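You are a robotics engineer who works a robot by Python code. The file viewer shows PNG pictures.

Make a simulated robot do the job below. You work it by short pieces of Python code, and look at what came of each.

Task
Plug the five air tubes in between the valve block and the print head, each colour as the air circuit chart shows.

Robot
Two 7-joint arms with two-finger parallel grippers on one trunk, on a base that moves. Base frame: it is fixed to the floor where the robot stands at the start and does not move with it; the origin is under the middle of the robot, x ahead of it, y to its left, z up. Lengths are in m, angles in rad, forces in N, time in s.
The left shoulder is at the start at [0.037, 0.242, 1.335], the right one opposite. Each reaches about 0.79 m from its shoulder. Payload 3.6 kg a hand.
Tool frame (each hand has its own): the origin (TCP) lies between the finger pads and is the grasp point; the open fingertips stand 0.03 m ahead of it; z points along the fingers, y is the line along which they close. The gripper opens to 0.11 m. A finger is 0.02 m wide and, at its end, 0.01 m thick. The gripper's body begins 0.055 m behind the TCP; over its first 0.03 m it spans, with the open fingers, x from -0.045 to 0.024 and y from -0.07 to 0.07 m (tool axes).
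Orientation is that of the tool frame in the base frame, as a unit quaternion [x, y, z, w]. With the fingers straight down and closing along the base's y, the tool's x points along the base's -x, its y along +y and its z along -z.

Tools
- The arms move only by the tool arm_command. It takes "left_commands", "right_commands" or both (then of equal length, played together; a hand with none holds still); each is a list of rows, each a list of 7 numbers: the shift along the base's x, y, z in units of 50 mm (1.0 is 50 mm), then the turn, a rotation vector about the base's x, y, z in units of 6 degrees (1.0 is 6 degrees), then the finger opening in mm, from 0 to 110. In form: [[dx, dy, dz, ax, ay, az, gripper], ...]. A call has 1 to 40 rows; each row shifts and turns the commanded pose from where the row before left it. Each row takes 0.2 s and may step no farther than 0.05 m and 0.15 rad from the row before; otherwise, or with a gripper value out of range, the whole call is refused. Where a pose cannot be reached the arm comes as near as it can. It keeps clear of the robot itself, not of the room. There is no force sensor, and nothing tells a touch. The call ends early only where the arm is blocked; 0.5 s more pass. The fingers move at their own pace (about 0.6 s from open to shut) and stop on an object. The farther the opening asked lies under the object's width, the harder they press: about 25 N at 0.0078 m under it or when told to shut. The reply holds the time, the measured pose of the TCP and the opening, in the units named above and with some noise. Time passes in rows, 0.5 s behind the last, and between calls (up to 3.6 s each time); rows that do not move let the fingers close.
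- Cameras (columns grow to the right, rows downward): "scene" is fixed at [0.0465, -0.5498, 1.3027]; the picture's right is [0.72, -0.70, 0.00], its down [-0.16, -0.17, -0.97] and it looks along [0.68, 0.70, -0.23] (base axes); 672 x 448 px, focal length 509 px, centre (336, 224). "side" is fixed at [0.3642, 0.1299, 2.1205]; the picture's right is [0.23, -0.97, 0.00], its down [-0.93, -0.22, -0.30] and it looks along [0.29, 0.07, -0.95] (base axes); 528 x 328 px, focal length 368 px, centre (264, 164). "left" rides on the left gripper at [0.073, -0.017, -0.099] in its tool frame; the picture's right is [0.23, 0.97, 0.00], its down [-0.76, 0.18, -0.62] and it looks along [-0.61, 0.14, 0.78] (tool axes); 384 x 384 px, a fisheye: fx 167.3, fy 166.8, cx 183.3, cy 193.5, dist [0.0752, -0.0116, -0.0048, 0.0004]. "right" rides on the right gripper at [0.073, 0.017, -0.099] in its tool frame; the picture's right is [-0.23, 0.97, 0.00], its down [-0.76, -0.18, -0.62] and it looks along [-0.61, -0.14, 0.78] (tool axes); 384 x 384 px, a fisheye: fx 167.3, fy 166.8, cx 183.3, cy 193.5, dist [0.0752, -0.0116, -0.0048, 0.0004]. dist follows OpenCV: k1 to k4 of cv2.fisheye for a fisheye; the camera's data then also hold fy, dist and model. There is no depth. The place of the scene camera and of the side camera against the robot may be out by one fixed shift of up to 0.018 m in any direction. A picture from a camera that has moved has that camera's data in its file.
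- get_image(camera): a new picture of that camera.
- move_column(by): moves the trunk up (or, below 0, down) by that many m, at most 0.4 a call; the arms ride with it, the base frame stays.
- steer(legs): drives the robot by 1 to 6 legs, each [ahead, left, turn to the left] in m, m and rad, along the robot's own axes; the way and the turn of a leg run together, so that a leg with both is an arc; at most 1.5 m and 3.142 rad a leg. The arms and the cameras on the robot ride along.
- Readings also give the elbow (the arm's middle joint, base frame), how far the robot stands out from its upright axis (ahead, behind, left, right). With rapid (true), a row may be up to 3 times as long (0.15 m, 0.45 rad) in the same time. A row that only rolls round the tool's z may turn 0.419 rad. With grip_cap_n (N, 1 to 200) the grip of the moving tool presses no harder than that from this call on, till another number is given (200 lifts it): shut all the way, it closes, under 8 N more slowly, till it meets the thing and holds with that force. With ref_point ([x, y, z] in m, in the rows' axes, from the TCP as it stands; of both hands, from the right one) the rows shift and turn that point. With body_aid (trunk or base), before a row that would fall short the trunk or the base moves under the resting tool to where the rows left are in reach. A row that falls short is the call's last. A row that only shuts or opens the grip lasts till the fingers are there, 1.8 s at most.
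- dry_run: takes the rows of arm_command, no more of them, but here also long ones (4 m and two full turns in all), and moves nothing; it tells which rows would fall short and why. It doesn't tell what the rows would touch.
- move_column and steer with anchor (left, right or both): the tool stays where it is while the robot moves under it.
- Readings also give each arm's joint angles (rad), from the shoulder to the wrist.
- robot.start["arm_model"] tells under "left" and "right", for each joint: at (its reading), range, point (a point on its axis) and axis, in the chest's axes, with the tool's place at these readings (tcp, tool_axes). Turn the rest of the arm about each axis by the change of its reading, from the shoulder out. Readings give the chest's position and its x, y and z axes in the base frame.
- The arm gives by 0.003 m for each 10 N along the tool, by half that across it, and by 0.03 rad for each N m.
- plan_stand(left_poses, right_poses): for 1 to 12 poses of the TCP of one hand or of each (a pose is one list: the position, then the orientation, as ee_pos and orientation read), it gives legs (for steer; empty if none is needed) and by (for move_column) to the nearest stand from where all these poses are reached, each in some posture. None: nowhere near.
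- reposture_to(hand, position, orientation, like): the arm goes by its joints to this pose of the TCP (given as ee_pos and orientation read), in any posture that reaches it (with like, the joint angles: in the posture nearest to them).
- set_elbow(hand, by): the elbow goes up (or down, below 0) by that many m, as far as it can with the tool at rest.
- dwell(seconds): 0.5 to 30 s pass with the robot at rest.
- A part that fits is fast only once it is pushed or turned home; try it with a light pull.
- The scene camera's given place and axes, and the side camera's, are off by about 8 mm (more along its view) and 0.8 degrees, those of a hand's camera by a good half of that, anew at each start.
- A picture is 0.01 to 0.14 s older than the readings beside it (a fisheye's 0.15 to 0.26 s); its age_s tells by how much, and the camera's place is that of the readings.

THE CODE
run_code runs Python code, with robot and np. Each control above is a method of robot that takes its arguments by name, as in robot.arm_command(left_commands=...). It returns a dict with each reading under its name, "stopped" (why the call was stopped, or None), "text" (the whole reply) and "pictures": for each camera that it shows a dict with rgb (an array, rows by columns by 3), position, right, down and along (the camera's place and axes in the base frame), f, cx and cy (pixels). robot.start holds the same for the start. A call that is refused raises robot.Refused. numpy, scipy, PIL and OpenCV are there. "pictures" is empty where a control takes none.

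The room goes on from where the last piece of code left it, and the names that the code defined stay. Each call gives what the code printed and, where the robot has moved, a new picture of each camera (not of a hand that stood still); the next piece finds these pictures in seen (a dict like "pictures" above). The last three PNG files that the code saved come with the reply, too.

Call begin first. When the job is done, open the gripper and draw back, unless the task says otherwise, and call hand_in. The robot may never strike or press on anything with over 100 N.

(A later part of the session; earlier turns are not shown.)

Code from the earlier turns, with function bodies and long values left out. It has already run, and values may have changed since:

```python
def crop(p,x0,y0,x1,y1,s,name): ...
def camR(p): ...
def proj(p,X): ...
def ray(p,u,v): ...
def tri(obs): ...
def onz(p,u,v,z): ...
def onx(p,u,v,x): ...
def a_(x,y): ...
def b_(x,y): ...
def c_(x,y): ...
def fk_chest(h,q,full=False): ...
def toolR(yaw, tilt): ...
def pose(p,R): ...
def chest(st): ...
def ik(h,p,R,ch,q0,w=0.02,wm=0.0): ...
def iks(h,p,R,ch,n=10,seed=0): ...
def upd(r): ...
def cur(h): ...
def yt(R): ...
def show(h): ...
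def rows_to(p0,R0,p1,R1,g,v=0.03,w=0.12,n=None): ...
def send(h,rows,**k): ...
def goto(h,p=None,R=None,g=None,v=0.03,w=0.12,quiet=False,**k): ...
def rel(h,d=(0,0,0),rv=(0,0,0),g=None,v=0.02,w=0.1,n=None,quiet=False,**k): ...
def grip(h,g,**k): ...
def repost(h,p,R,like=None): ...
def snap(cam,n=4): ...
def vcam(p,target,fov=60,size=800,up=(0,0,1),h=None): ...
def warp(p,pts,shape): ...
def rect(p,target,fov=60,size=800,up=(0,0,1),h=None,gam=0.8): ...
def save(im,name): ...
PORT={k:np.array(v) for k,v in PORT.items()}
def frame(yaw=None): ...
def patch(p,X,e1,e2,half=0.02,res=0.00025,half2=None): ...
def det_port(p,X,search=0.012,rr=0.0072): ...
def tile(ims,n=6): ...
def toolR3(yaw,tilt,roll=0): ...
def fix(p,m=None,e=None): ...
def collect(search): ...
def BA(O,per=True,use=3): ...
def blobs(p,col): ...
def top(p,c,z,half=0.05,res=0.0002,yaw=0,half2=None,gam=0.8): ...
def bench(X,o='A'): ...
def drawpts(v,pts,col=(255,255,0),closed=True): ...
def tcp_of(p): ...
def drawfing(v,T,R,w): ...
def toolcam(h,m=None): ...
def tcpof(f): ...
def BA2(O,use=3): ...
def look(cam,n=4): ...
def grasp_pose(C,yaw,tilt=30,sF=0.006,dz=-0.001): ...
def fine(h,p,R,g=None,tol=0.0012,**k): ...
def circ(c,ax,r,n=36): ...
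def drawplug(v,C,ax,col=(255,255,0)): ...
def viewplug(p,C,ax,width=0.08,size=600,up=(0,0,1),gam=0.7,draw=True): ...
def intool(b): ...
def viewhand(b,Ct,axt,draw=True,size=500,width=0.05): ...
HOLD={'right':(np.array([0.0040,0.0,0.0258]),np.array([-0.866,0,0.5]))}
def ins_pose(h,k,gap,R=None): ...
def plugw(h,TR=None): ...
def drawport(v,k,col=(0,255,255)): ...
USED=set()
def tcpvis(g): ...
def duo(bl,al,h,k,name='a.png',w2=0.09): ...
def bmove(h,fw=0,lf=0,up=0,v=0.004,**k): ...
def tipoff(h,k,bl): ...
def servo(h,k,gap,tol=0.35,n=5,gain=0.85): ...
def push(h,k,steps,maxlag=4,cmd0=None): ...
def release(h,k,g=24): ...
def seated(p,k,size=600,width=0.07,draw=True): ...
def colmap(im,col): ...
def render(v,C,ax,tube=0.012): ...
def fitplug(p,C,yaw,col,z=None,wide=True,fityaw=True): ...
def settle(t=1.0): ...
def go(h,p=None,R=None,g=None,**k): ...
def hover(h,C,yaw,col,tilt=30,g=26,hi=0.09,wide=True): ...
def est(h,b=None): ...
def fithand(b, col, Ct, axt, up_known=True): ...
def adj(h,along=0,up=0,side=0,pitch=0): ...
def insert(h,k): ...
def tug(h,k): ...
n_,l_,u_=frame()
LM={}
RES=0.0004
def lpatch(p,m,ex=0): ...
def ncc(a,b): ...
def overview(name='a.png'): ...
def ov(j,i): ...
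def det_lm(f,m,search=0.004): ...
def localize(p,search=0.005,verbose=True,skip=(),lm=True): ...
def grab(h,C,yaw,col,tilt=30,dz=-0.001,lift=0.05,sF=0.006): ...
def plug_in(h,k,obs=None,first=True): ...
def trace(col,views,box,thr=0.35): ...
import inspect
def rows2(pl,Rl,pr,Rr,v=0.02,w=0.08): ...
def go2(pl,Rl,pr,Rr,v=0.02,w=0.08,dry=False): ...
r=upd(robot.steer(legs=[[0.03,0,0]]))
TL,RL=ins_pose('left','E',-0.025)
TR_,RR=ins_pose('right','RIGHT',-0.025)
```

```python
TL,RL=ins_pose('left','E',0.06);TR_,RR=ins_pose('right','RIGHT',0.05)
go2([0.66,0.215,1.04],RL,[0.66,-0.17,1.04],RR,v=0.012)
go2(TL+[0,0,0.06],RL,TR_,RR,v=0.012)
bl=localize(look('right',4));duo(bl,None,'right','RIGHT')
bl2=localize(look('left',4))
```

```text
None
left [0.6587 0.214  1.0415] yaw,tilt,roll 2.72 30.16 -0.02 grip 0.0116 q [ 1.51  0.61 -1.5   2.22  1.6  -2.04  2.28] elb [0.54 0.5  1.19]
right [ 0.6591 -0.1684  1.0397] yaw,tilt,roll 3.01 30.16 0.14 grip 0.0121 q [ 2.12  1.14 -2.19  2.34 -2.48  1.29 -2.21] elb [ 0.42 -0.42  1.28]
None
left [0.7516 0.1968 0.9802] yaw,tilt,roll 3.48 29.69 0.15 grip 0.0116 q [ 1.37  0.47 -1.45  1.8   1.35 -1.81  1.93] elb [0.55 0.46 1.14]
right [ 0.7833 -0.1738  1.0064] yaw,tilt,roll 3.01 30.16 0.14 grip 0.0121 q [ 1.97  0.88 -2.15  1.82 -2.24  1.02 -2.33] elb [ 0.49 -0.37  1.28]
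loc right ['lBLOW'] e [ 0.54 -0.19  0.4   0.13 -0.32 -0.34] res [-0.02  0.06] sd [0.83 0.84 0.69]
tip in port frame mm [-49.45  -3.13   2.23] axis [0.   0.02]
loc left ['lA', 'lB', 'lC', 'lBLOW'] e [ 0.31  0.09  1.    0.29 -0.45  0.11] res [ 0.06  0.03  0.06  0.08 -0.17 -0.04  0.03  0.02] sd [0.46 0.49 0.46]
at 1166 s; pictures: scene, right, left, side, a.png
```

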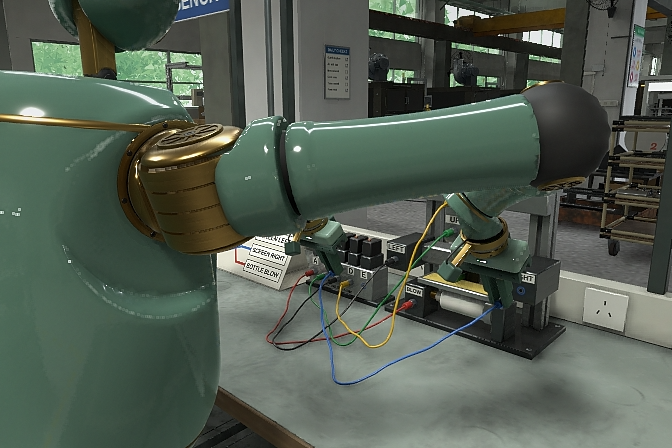

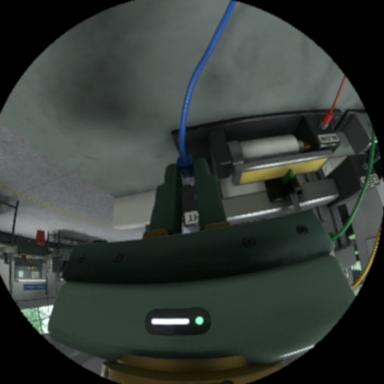

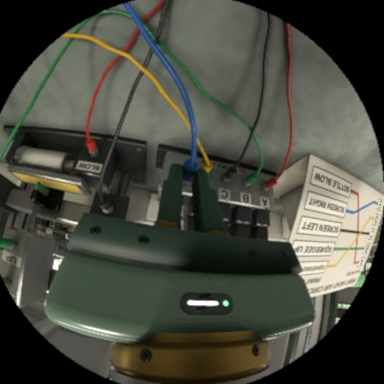

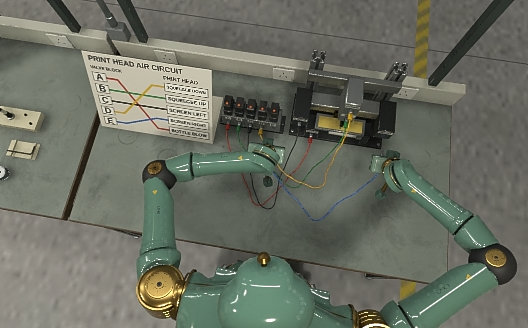

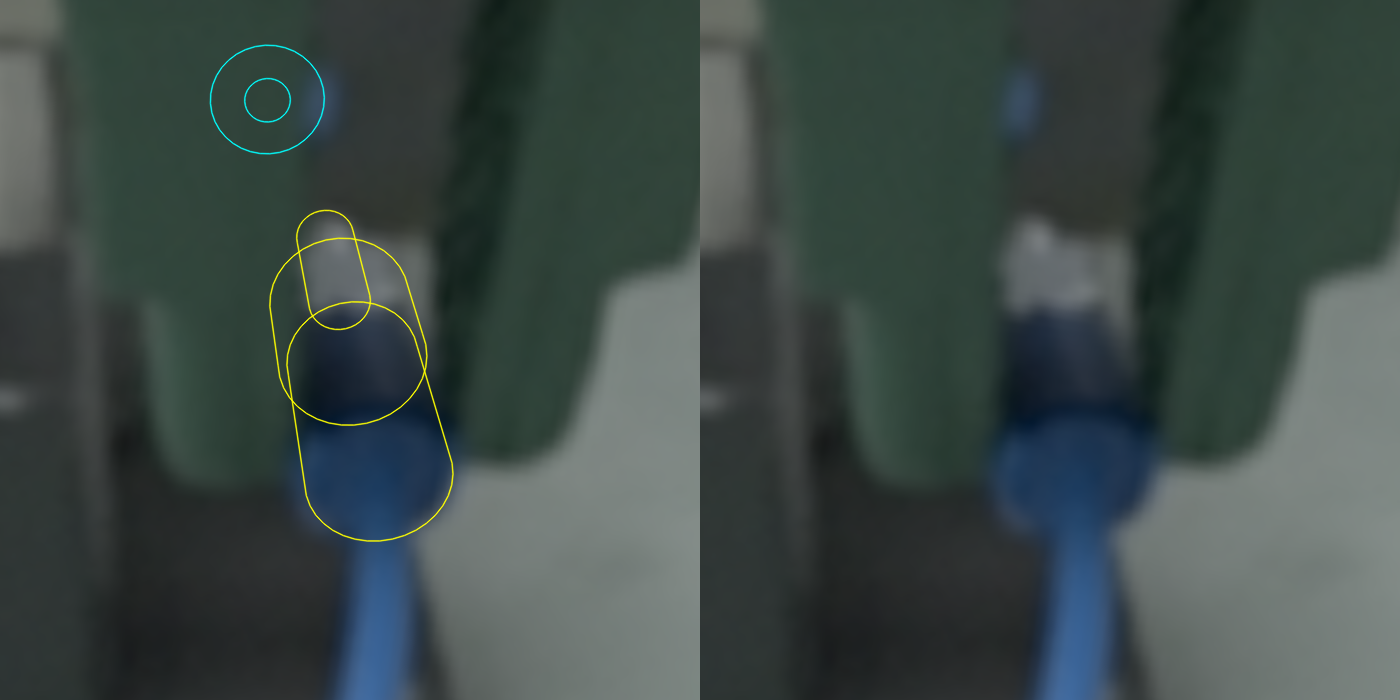

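```python
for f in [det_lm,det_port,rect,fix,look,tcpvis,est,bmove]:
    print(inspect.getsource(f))
for k,m in LM.items():print(k,{a:(np.round(b,4) if np.size(b)<10 else np.shape(b)) if not isinstance(b,(str,dict)) else type(b) for a,b in m.items()})
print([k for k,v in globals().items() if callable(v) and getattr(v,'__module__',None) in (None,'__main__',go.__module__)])
import cv2
im=look('right',5)['rgb'];save(cv2.resize((255*(im/255.)**0.6).astype(np.uint8),None,fx=3.2,fy=3.2,interpolation=cv2.INTER_CUBIC),'a.png')
```

```text
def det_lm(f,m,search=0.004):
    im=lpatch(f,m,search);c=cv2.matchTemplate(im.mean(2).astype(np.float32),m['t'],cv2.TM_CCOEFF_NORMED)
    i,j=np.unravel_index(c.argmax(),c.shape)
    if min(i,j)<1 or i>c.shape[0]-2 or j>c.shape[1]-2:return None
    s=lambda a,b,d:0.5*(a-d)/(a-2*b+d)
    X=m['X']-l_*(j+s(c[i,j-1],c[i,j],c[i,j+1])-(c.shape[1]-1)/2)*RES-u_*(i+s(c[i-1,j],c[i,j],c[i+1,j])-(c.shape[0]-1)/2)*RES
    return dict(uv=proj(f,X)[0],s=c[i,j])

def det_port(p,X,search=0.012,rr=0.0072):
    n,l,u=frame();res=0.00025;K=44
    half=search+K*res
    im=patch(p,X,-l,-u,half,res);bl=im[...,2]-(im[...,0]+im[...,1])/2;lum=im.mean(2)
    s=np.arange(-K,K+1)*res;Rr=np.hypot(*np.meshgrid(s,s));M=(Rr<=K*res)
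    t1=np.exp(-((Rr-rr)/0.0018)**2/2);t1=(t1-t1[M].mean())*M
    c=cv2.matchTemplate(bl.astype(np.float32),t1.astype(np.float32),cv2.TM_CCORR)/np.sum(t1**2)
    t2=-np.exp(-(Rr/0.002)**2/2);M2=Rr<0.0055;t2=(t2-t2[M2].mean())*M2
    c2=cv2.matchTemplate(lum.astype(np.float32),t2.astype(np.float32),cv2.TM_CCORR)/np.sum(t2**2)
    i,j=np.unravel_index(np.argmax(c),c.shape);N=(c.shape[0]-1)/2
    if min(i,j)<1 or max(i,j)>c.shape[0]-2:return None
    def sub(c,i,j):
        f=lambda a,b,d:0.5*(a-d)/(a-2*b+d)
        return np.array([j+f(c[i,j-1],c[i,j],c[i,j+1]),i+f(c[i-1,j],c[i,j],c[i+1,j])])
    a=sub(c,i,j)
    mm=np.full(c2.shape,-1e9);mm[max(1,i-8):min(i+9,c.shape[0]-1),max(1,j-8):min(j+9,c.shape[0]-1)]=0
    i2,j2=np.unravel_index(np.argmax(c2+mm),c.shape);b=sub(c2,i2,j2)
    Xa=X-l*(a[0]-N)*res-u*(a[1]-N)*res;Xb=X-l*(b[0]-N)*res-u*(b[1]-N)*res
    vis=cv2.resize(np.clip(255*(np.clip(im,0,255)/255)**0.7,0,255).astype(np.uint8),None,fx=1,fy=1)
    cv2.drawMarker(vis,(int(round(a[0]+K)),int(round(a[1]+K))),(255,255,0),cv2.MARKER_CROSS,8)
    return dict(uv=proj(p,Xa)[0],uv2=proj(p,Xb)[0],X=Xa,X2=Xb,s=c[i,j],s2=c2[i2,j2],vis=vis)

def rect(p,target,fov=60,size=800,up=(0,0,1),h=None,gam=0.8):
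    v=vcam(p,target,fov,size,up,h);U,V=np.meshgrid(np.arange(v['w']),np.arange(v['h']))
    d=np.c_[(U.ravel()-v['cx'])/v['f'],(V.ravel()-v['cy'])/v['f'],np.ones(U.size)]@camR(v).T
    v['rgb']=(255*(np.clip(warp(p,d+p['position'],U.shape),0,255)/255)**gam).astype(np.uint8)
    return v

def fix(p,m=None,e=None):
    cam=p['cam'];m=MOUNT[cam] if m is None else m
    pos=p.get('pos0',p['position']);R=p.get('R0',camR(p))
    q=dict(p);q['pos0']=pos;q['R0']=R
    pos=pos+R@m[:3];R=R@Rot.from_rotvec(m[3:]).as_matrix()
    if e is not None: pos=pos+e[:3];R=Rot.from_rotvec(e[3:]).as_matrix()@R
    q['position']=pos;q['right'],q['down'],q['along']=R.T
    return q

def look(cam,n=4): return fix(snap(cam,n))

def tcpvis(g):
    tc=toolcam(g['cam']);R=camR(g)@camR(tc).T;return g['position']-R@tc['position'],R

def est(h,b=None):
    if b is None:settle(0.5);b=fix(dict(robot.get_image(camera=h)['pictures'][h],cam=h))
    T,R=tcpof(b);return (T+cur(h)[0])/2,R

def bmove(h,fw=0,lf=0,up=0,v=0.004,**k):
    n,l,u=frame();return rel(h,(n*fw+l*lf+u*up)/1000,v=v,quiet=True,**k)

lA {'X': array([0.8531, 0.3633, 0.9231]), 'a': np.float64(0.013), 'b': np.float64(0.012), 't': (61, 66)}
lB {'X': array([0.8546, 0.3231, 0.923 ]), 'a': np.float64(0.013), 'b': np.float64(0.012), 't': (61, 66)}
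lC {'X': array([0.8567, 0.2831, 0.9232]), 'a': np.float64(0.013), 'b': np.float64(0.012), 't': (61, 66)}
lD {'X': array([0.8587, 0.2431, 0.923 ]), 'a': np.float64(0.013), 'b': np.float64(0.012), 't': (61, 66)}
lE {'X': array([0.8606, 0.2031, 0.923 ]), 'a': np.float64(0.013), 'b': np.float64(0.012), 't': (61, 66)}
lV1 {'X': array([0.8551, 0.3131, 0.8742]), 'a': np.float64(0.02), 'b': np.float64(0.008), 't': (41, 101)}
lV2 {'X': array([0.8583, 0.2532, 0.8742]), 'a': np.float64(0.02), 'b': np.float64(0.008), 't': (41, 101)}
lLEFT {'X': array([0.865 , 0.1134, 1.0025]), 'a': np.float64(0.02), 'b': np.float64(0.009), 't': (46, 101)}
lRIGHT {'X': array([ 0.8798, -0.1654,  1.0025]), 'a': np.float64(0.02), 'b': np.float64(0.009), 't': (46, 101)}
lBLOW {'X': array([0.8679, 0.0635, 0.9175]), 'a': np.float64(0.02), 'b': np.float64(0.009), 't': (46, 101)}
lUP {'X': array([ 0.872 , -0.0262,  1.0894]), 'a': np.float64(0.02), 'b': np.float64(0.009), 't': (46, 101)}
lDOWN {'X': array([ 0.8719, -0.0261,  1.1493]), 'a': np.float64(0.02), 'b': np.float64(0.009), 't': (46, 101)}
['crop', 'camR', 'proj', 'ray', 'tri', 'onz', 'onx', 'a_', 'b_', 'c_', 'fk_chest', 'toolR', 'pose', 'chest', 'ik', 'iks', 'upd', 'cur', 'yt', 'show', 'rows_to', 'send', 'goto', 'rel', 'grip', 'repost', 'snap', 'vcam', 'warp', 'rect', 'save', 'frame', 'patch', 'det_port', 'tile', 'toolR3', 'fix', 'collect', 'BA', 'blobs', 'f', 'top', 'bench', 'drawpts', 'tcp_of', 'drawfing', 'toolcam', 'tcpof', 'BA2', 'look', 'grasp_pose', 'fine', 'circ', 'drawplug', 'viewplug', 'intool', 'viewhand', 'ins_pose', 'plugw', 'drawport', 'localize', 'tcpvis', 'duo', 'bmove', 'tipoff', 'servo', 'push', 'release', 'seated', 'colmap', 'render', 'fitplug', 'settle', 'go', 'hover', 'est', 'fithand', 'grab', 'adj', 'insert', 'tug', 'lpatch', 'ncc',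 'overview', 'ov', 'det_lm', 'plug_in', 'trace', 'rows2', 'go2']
at 1169 s; pictures: scene, side, a.png
```

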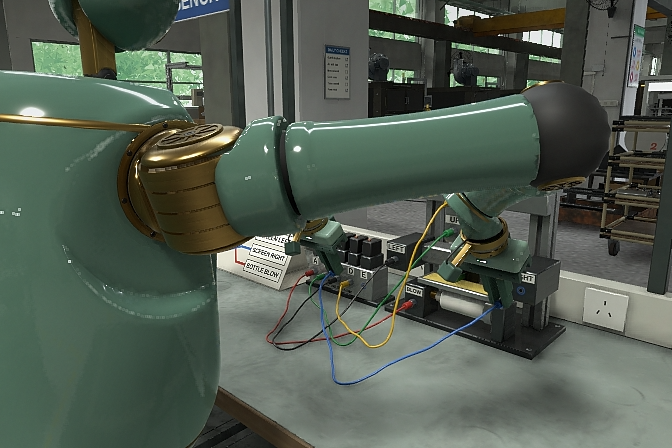

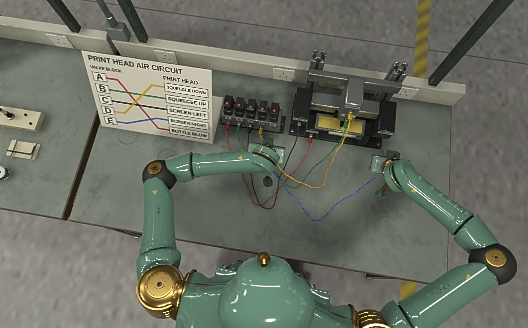

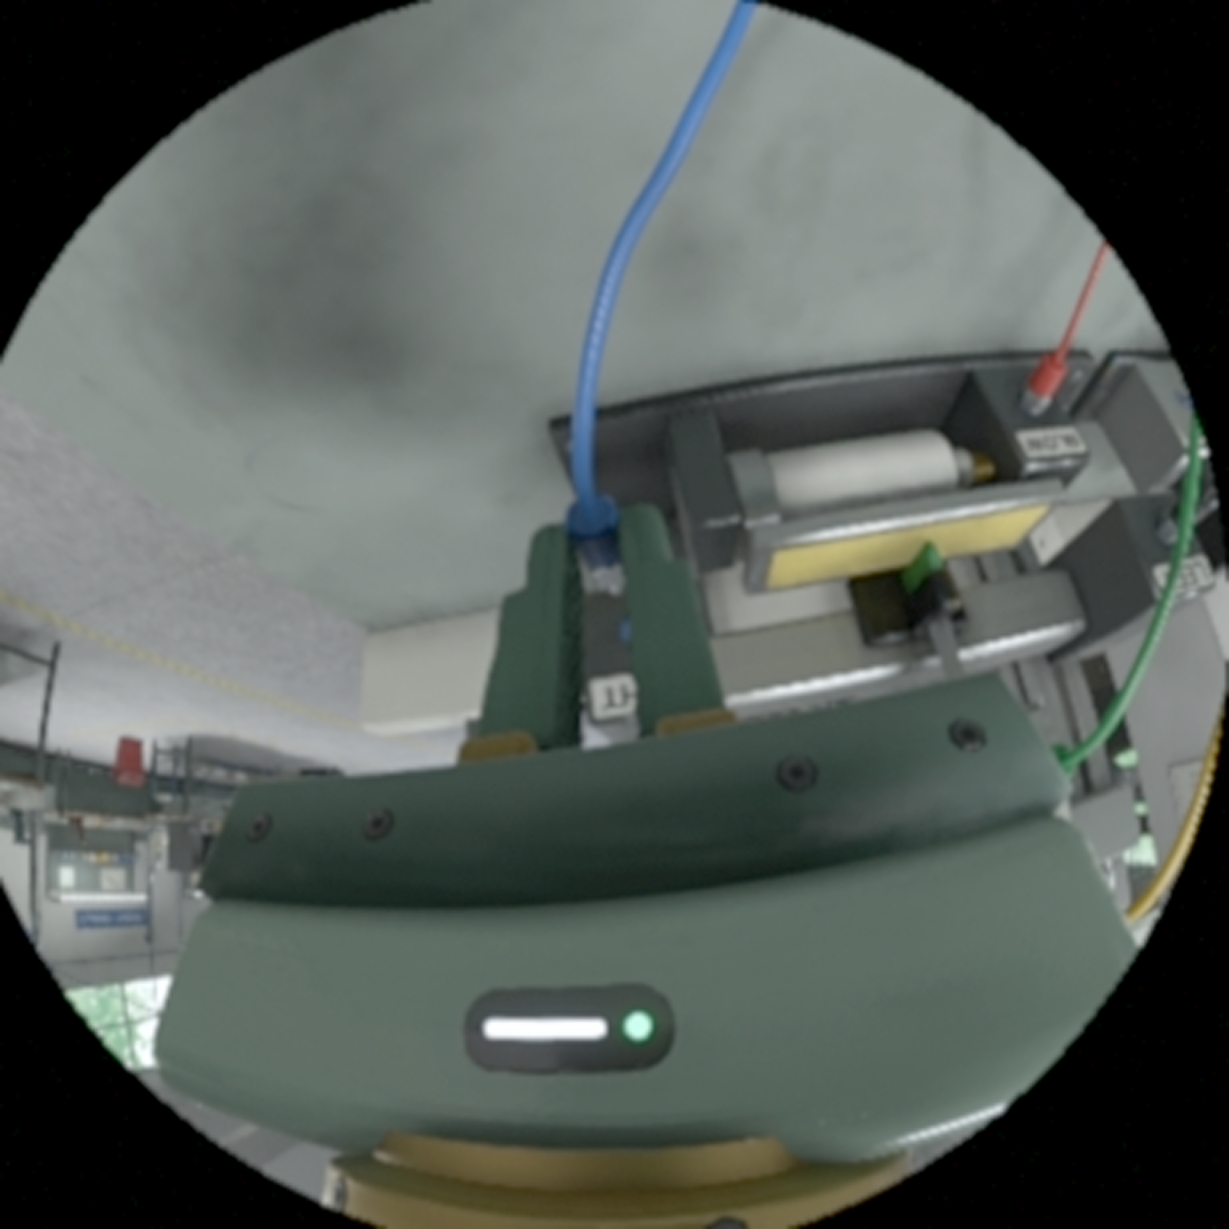

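```python
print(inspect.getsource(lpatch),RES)
T,R=ins_pose('right','RIGHT',0.02)
V={}
for nm,d in [('u',(0,0,0.065)),('ul',(0,0.04,0.02)),('ur',(0,-0.035,0.02))]:
    go('right',T+np.array(d),R,v=0.012,quiet=True)
    V[nm]=localize(look('right',5))
save(tile([rect(V[k],PORT['RIGHT']+[0,0,0.005],45,500,gam=0.6)['rgb'] for k in V],3),'a.png')
```

```text
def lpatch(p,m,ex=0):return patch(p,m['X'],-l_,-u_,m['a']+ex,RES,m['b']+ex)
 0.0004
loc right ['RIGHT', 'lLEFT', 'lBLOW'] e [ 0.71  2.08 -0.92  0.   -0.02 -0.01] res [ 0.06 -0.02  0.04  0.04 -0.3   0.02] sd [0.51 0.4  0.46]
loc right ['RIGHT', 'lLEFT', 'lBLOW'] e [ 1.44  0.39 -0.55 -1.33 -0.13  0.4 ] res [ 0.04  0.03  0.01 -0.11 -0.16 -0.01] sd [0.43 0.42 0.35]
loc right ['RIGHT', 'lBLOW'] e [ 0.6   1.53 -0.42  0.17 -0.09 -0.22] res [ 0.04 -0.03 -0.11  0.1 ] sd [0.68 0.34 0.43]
at 1186 s; pictures: scene, right, side, a.png
```

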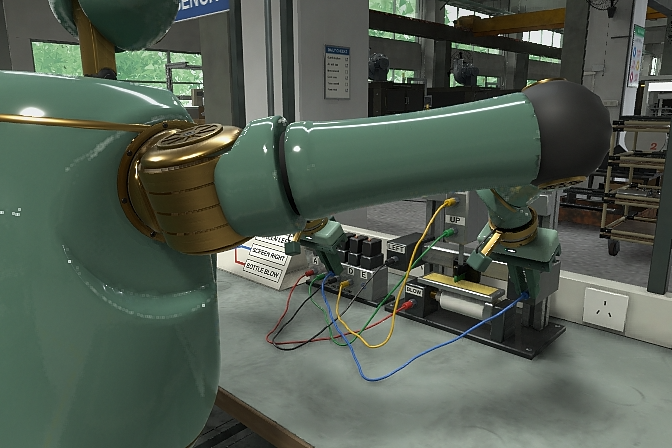

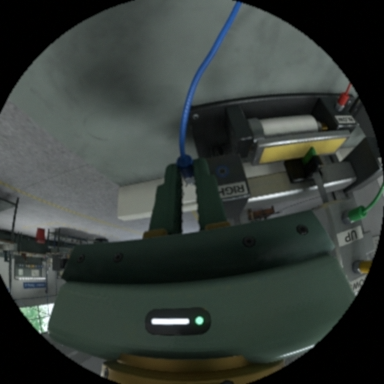

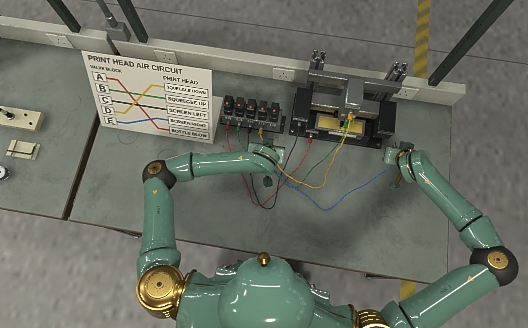

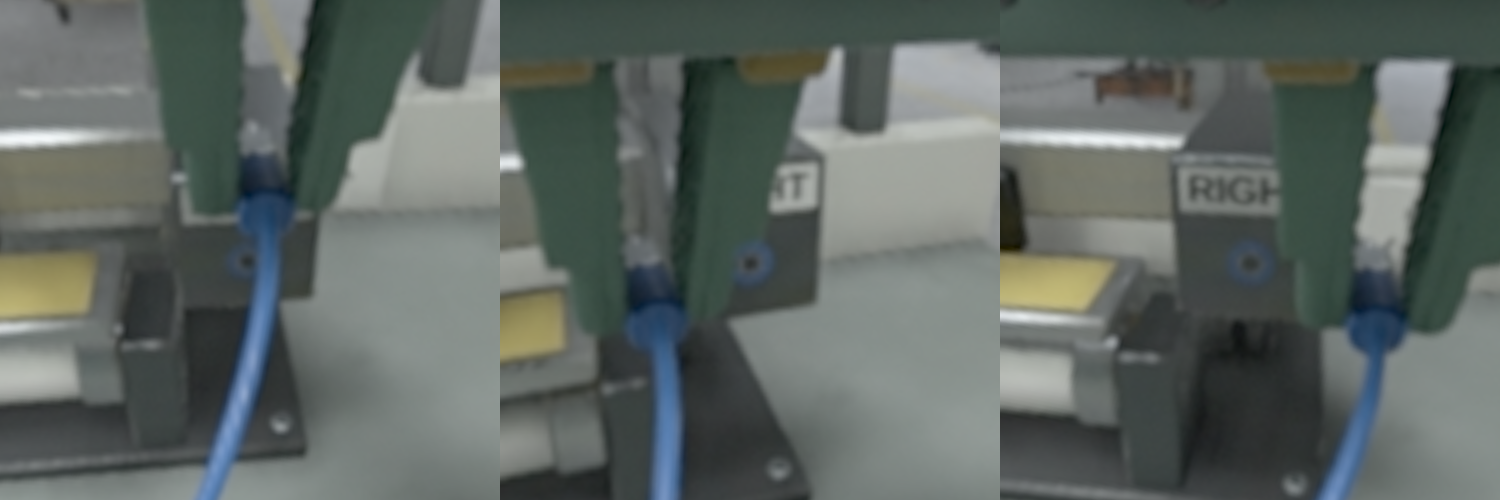

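```python
go('right',T+np.array((0.005,-0.05,0.005)),R,v=0.012,quiet=True)
V['r']=localize(look('right',8))
go('right',T+np.array((0,0,0.0)),R,v=0.012,quiet=True)
USED.add('RIGHT')
bl=servo('right','RIGHT',8,tol=0.8,n=2)
V['a']=localize(look('right',6))
def face(p,X,a=0.035,b=0.035,res=0.0001):
    im=patch(p,X,-l_,-u_,a,res,b);im=(255*(np.clip(im,0,255)/255)**0.6).astype(np.uint8).copy()
    for i in range(0,im.shape[0],100):
        cv2.line(im,(0,i+50),(im.shape[1],i+50),(255,255,0),1);cv2.line(im,(i+50,0),(i+50,im.shape[0]),(255,255,0),1)
    return im
save(tile([face(V[k],PORT['RIGHT']+[0,0,0.01]) for k in('r','a')],2),'a.png')
```

```text
loc right ['RIGHT', 'lRIGHT', 'lBLOW'] e [ 0.42  2.83 -0.38 -0.1  -0.04 -0.08] res [ 0.05 -0.02 -0.03  0.01 -0.13  0.04] sd [0.67 0.31 0.37]
Traceback (most recent call last):
  File "code26", line 4, in servo
    bl=localize(look(h,3),verbose=False);o=tipoff(h,k,bl);print(' tip',o.round(2),[a for a,d in bl['loc']])
                                           ~~~~~~^^^^^^^^
  File "code25", line 7, in tipoff
    Cw,aw=plugw(h,tcpvis(bl));return bench(Cw+LT*aw,k)*1000
                  ~~~~~~^^^^
  File "code24", line 19, in tcpvis
    tc=toolcam(g['cam']);R=camR(g)@camR(tc).T;return g['position']-R@tc['position'],R
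  File "code19", line 9, in toolcam
    p={k:V[h][0][k] for k in('f','fy','cx','cy','dist','model','cam')};p['position']=NOM[h][0];p['right'],p['down'],p['along']=NOM[h][1].T
         ~^^^
KeyError: 'right'
at 1197 s; pictures: scene, right, side
```

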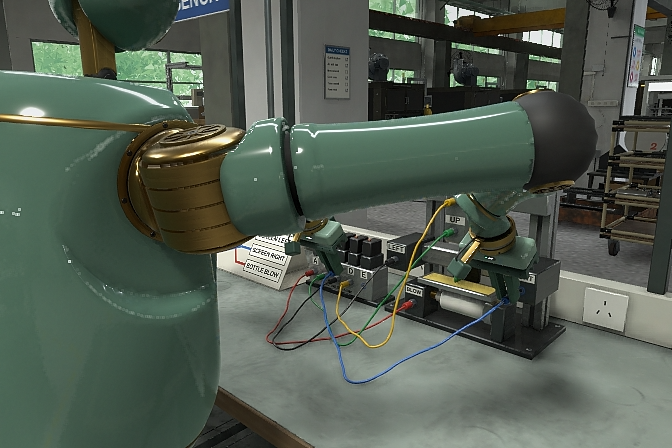

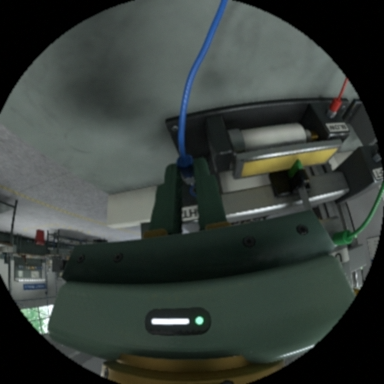

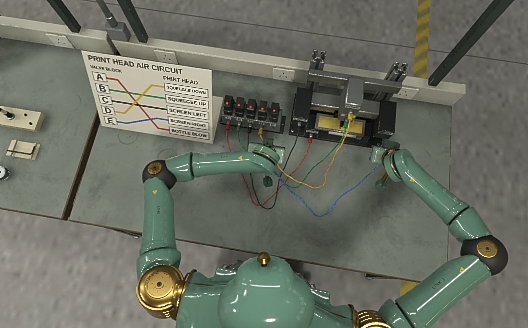

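```python
VR=dict(V);V={'right':[snap('right',1)],'left':[snap('left',1)]}
bl=servo('right','RIGHT',8,tol=0.8,n=2)
VR['a']=localize(look('right',6))
def face(p,X,a=0.035,b=0.035,res=0.0001):
    im=patch(p,X,-l_,-u_,a,res,b);im=(255*(np.clip(im,0,255)/255)**0.6).astype(np.uint8).copy()
    for i in range(0,im.shape[0],100):
        cv2.line(im,(0,i+50),(im.shape[1],i+50),(255,255,0),1);cv2.line(im,(i+50,0),(i+50,im.shape[0]),(255,255,0),1)
    return im
save(tile([face(VR[k],PORT['RIGHT']+[0,0,0.01]) for k in('r','a')],2),'a.png')
```

```text
 tip [-18.72  -1.69   0.41] ['lBLOW']
 tip [-11.01   1.22   0.6 ] ['lBLOW']
 tip [-9.23 -0.94  0.71] ['lBLOW']
loc right ['lBLOW'] e [ 0.1   0.01  0.13  0.07 -0.08 -0.05] res [0.   0.02] sd [0.68 0.82 0.64]
at 1207 s; pictures: scene, right, side, a.png
```

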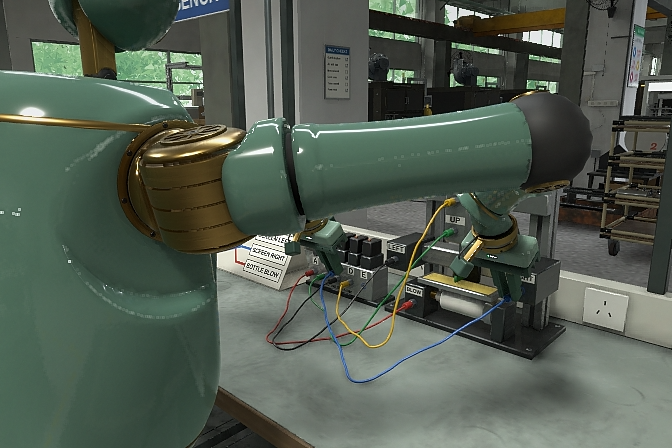

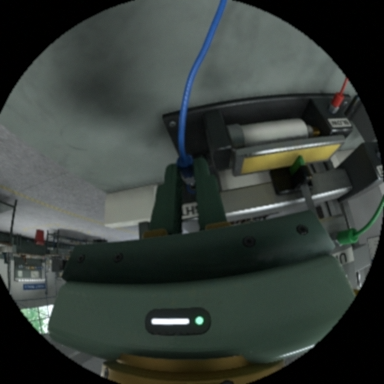

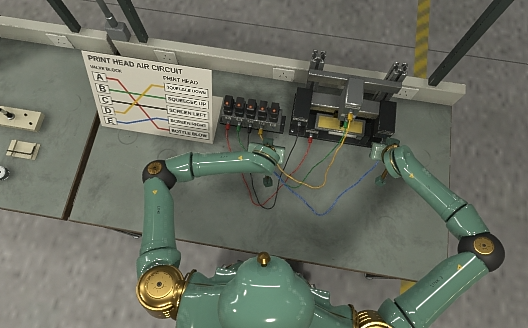

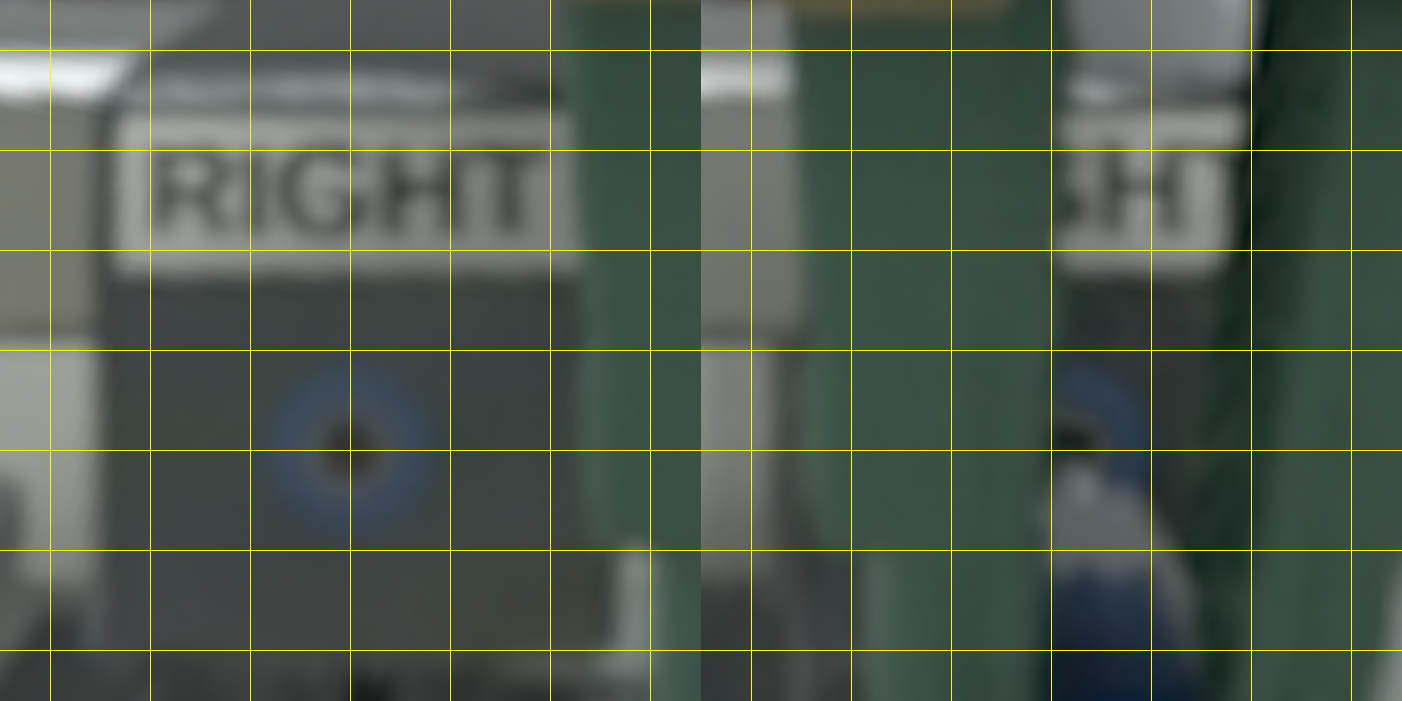

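```python
m=dict(X=PORT['RIGHT']-l_*0.0078+u_*0.0252,a=0.0048,b=0.0108)
m['t']=lpatch(VR['r'],m).mean(2).astype(np.float32);LM['lH']=m
print(det_lm(fix(VR['a']),m))
g_=localize(VR['a']);print(tipoff('right','RIGHT',g_))
bl=servo('right','RIGHT',4,tol=0.5,n=4,gain=0.6)
VR['b']=localize(look('right',6))
save(tile([face(VR[k],PORT['RIGHT']+[0,0,0.01]) for k in('r','b')],2),'b.png');duo(VR['b'],None,'right','RIGHT')
```

```text
{'uv': array([189.2931, 209.4776]), 's': np.float32(0.92064536)}
loc right ['lBLOW', 'lH'] e [ 0.97  1.47 -0.4  -0.43 -0.04  0.1 ] res [-0.12 -0.01  0.12  0.01] sd [0.61 0.4  0.36]
[-8.2805  0.4779  0.1942]
 tip [-8.29  0.49  0.2 ] ['lBLOW', 'lH']
 tip [-5.25  0.21 -0.37] ['lBLOW', 'lH']
 tip [-4.38 -0.02 -0.18] ['lBLOW', 'lH']
loc right ['lBLOW', 'lH'] e [-0.02  1.13 -2.09 -1.25  0.37  0.53] res [-0.12 -0.16  0.12  0.04] sd [0.58 0.41 0.38]
tip in port frame mm [-4.38 -0.03 -0.18] axis [-0.13  0.2 ]
at 1216 s; pictures: scene, right, side, b.png, a.png
```

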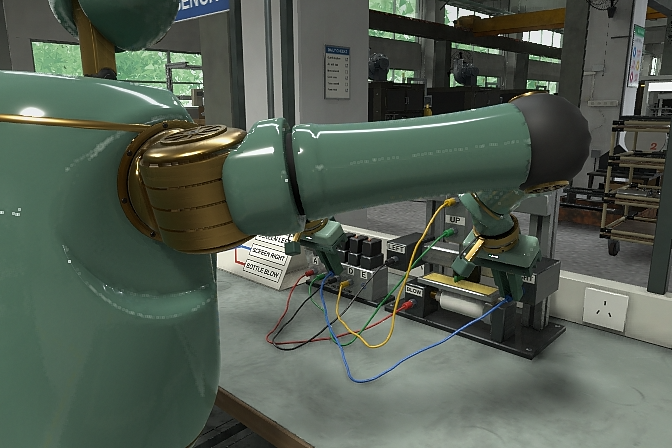

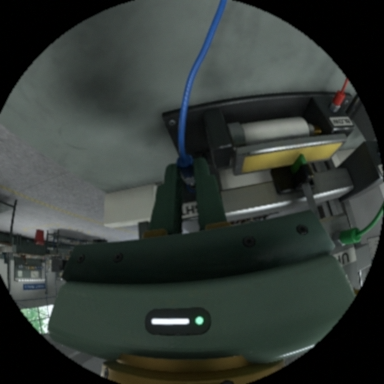

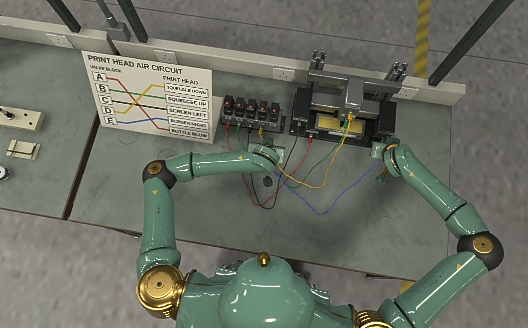

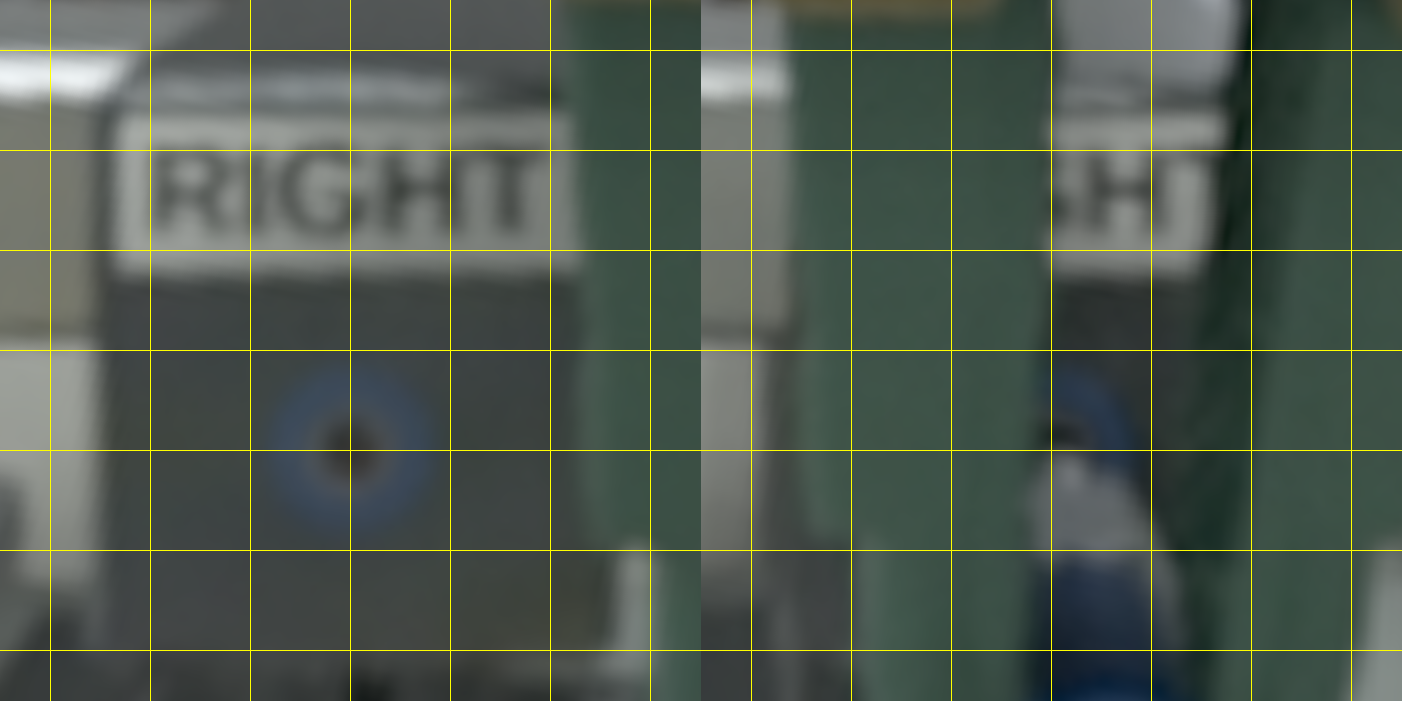

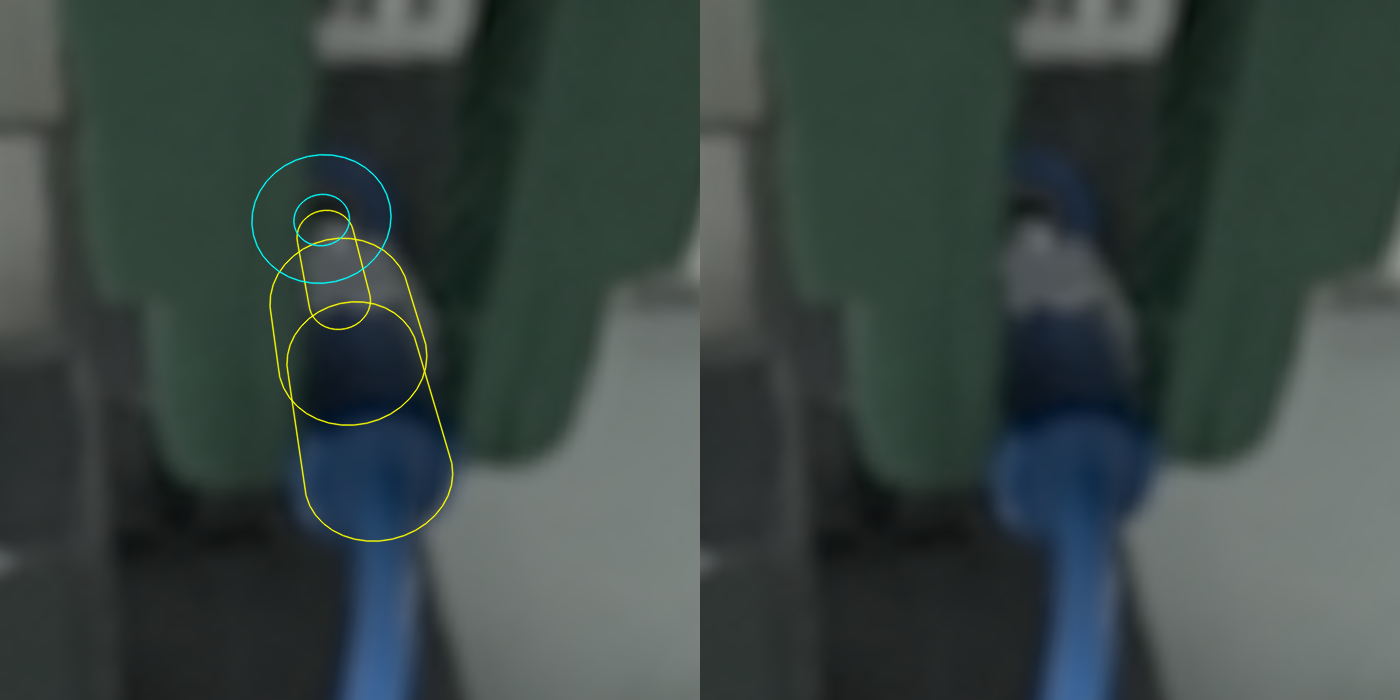

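```python
ok=plug_in('right','RIGHT',first=False);print(ok)
```

```text
tip [-4.38 -0.03 -0.17] ['lBLOW', 'lH']
 tip [-3.36 -0.71  0.18] ['lBLOW', 'lH']
 tip [-1.84 -0.17 -0.02] ['lBLOW', 'lH']
cmd 1.3 tip [1.48 0.57 0.62] lag -0.1 ytr [ 2.91 30.35 -0.01] w 0.0121 2
cmd 4.3 tip [3.39 0.18 0.96] lag 1.0 ytr [ 2.81 30.43 -0.03] w 0.0121 2
cmd 7.3 tip [5.36 0.1  0.9 ] lag 2.0 ytr [ 2.81 30.17 -0.08] w 0.0121 2
cmd 10.3 tip [8.91 0.07 0.8 ] lag 1.4 ytr [ 2.81 30.13 -0.01] w 0.0121 2
cmd 13.3 tip [ 9.24 -0.86  1.08] lag 4.1 ytr [ 2.8  29.81  0.02] w 0.0121 1
cmd 16.3 tip [10.19 -0.94  1.13] lag 6.2 ytr [ 2.68 29.6   0.02] w 0.0121 1
cmd 19.3 tip [14.44 -0.72  0.97] lag 4.9 ytr [ 2.61 29.73 -0.09] w 0.0121 1
cmd 21.3 tip [14.87  0.2   0.53] lag 6.5 ytr [ 2.65 29.38 -0.07] w 0.0121 1
cmd 23.3 tip [15.04 -0.06  0.35] lag 8.3 ytr [ 2.58 29.13 -0.08] w 0.0121 1
home
home 15.04 pulled 15.04 pushed 14.37 eased 14.24
tip in port frame mm [14.24 -1.31  1.21] axis [-0.15 -0.13]
True
at 1243 s; pictures: scene, right, side, b.png, a.png
```

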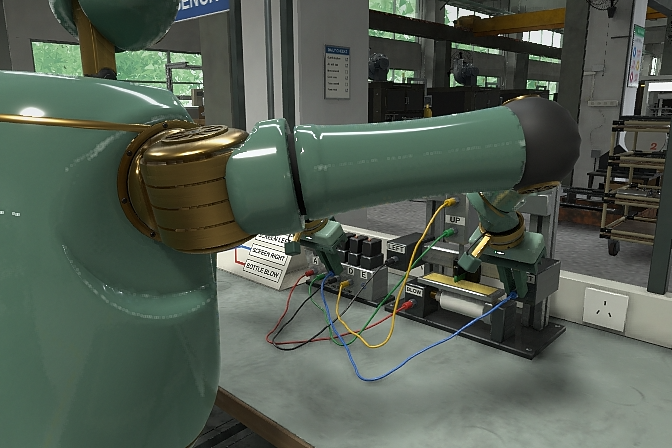

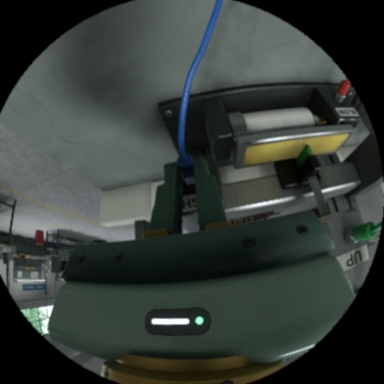

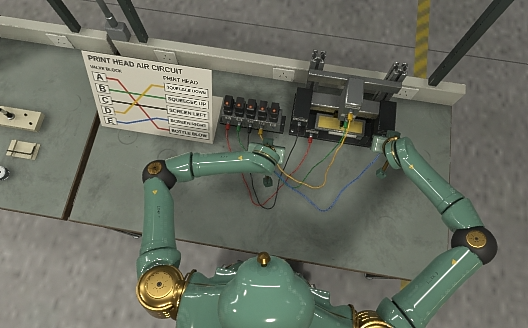

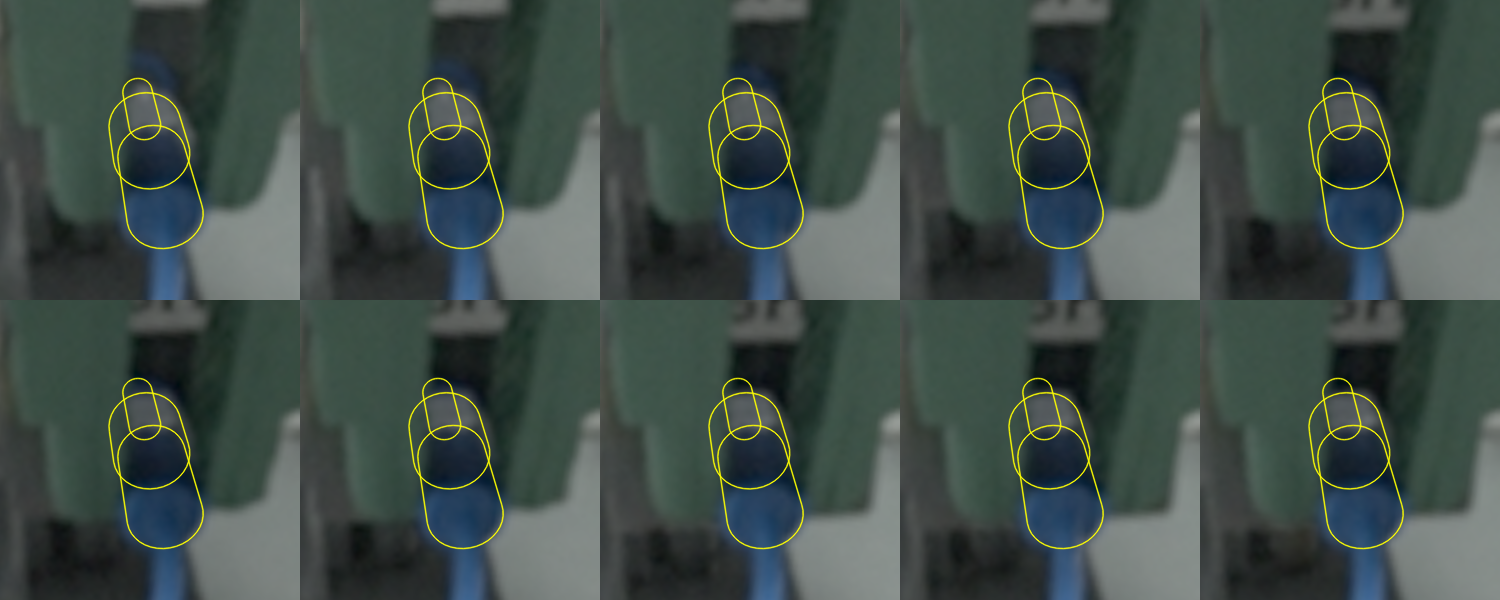

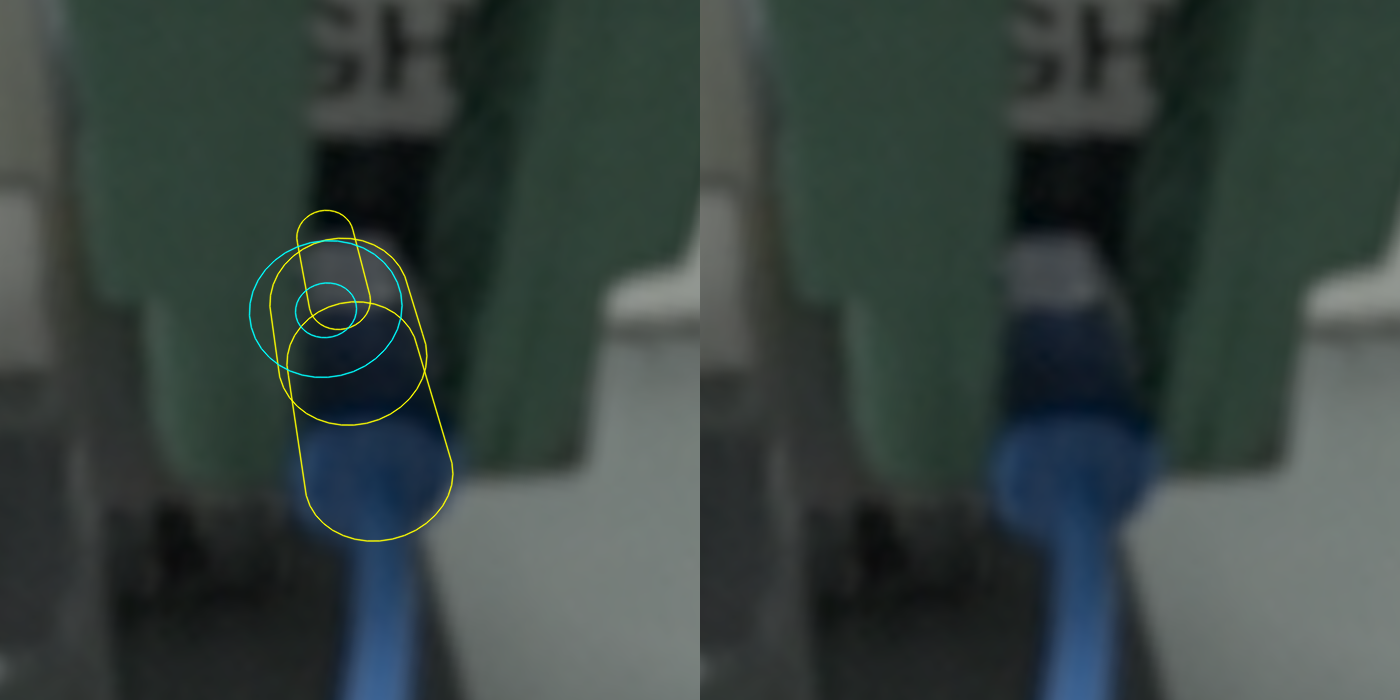

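```python
release('right','RIGHT')
T,R=ins_pose('right','RIGHT',0.02)
go('right',T+np.array([-0.01,-0.0,0.05]),R,v=0.012,quiet=True)
go('right',T+np.array([-0.01,-0.08,0.03]),R,v=0.012)
g_=localize(look('right',6))
save(tile([seated(g_,'RIGHT'),seated(g_,'RIGHT',draw=False)],2),'a.png')
```

```text
right [ 0.8043 -0.2503  1.0357] yaw,tilt,roll 2.89 30.26 -0.31 grip 0.024 q [ 2.01  1.   -2.13  1.68 -2.06  1.   -2.66] elb [ 0.46 -0.39  1.28]
loc right ['lRIGHT', 'lH'] e [-0.16  0.37 -0.1   0.03  0.07  0.18] res [-0.04 -0.07  0.07  0.05] sd [0.91 0.49 0.5 ]
at 1255 s; pictures: scene, right, side, a.png
```

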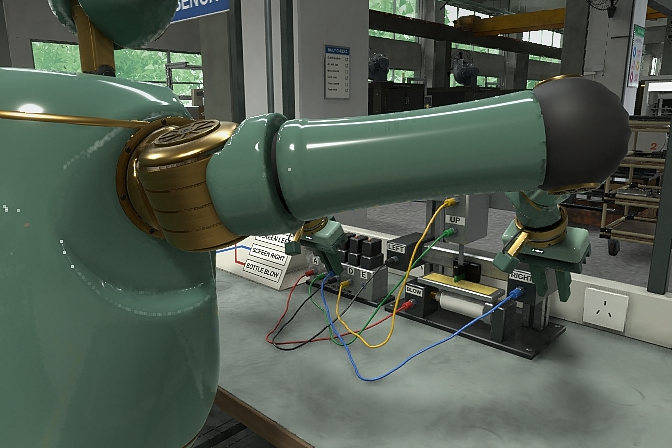

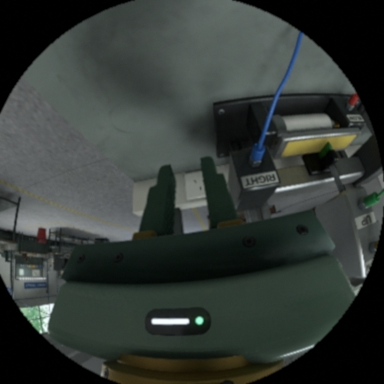

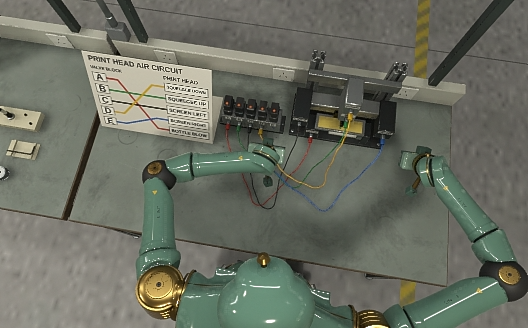

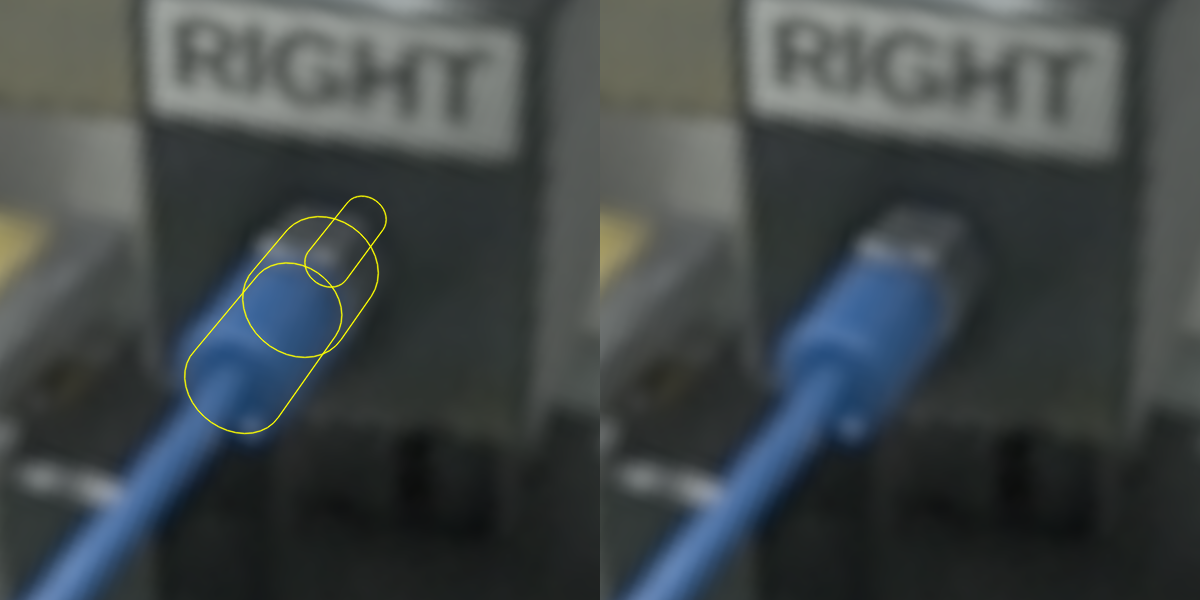

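```python
go('right',[0.68,-0.30,1.08],R,40,v=0.02)
T,R=ins_pose('left','E',0.015)
go('left',T+[0,0,0.035],R,v=0.01)
g_=localize(look('left',6))
save(tile([rect(g_,PORT['E']+[-0.03,0,0],70,750,gam=0.6)['rgb'],face(g_,PORT['E']+[0,0,0.01])],2),'a.png')
```

```text
right [ 0.6787 -0.2997  1.0789] yaw,tilt,roll 3.01 30.16 0.14 grip 0.0403 q [ 2.26  1.48 -2.14  2.11 -2.2   1.32 -2.86] elb [ 0.33 -0.45  1.25]
left [0.8005 0.2008 0.9559] yaw,tilt,roll 3.14 29.9 -0.24 grip 0.0116 q [ 1.32  0.41 -1.43  1.56  1.25 -1.63  1.71] elb [0.55 0.44 1.13]
loc left ['lA', 'lB', 'lC', 'lBLOW'] e [-0.24 -0.84 -0.8  -0.1   0.31 -0.36] res [-0.02 -0.01  0.06  0.07 -0.06 -0.1  -0.02 -0.03] sd [0.34 0.46 0.35]
at 1265 s; pictures: scene, right, left, side, a.png
```

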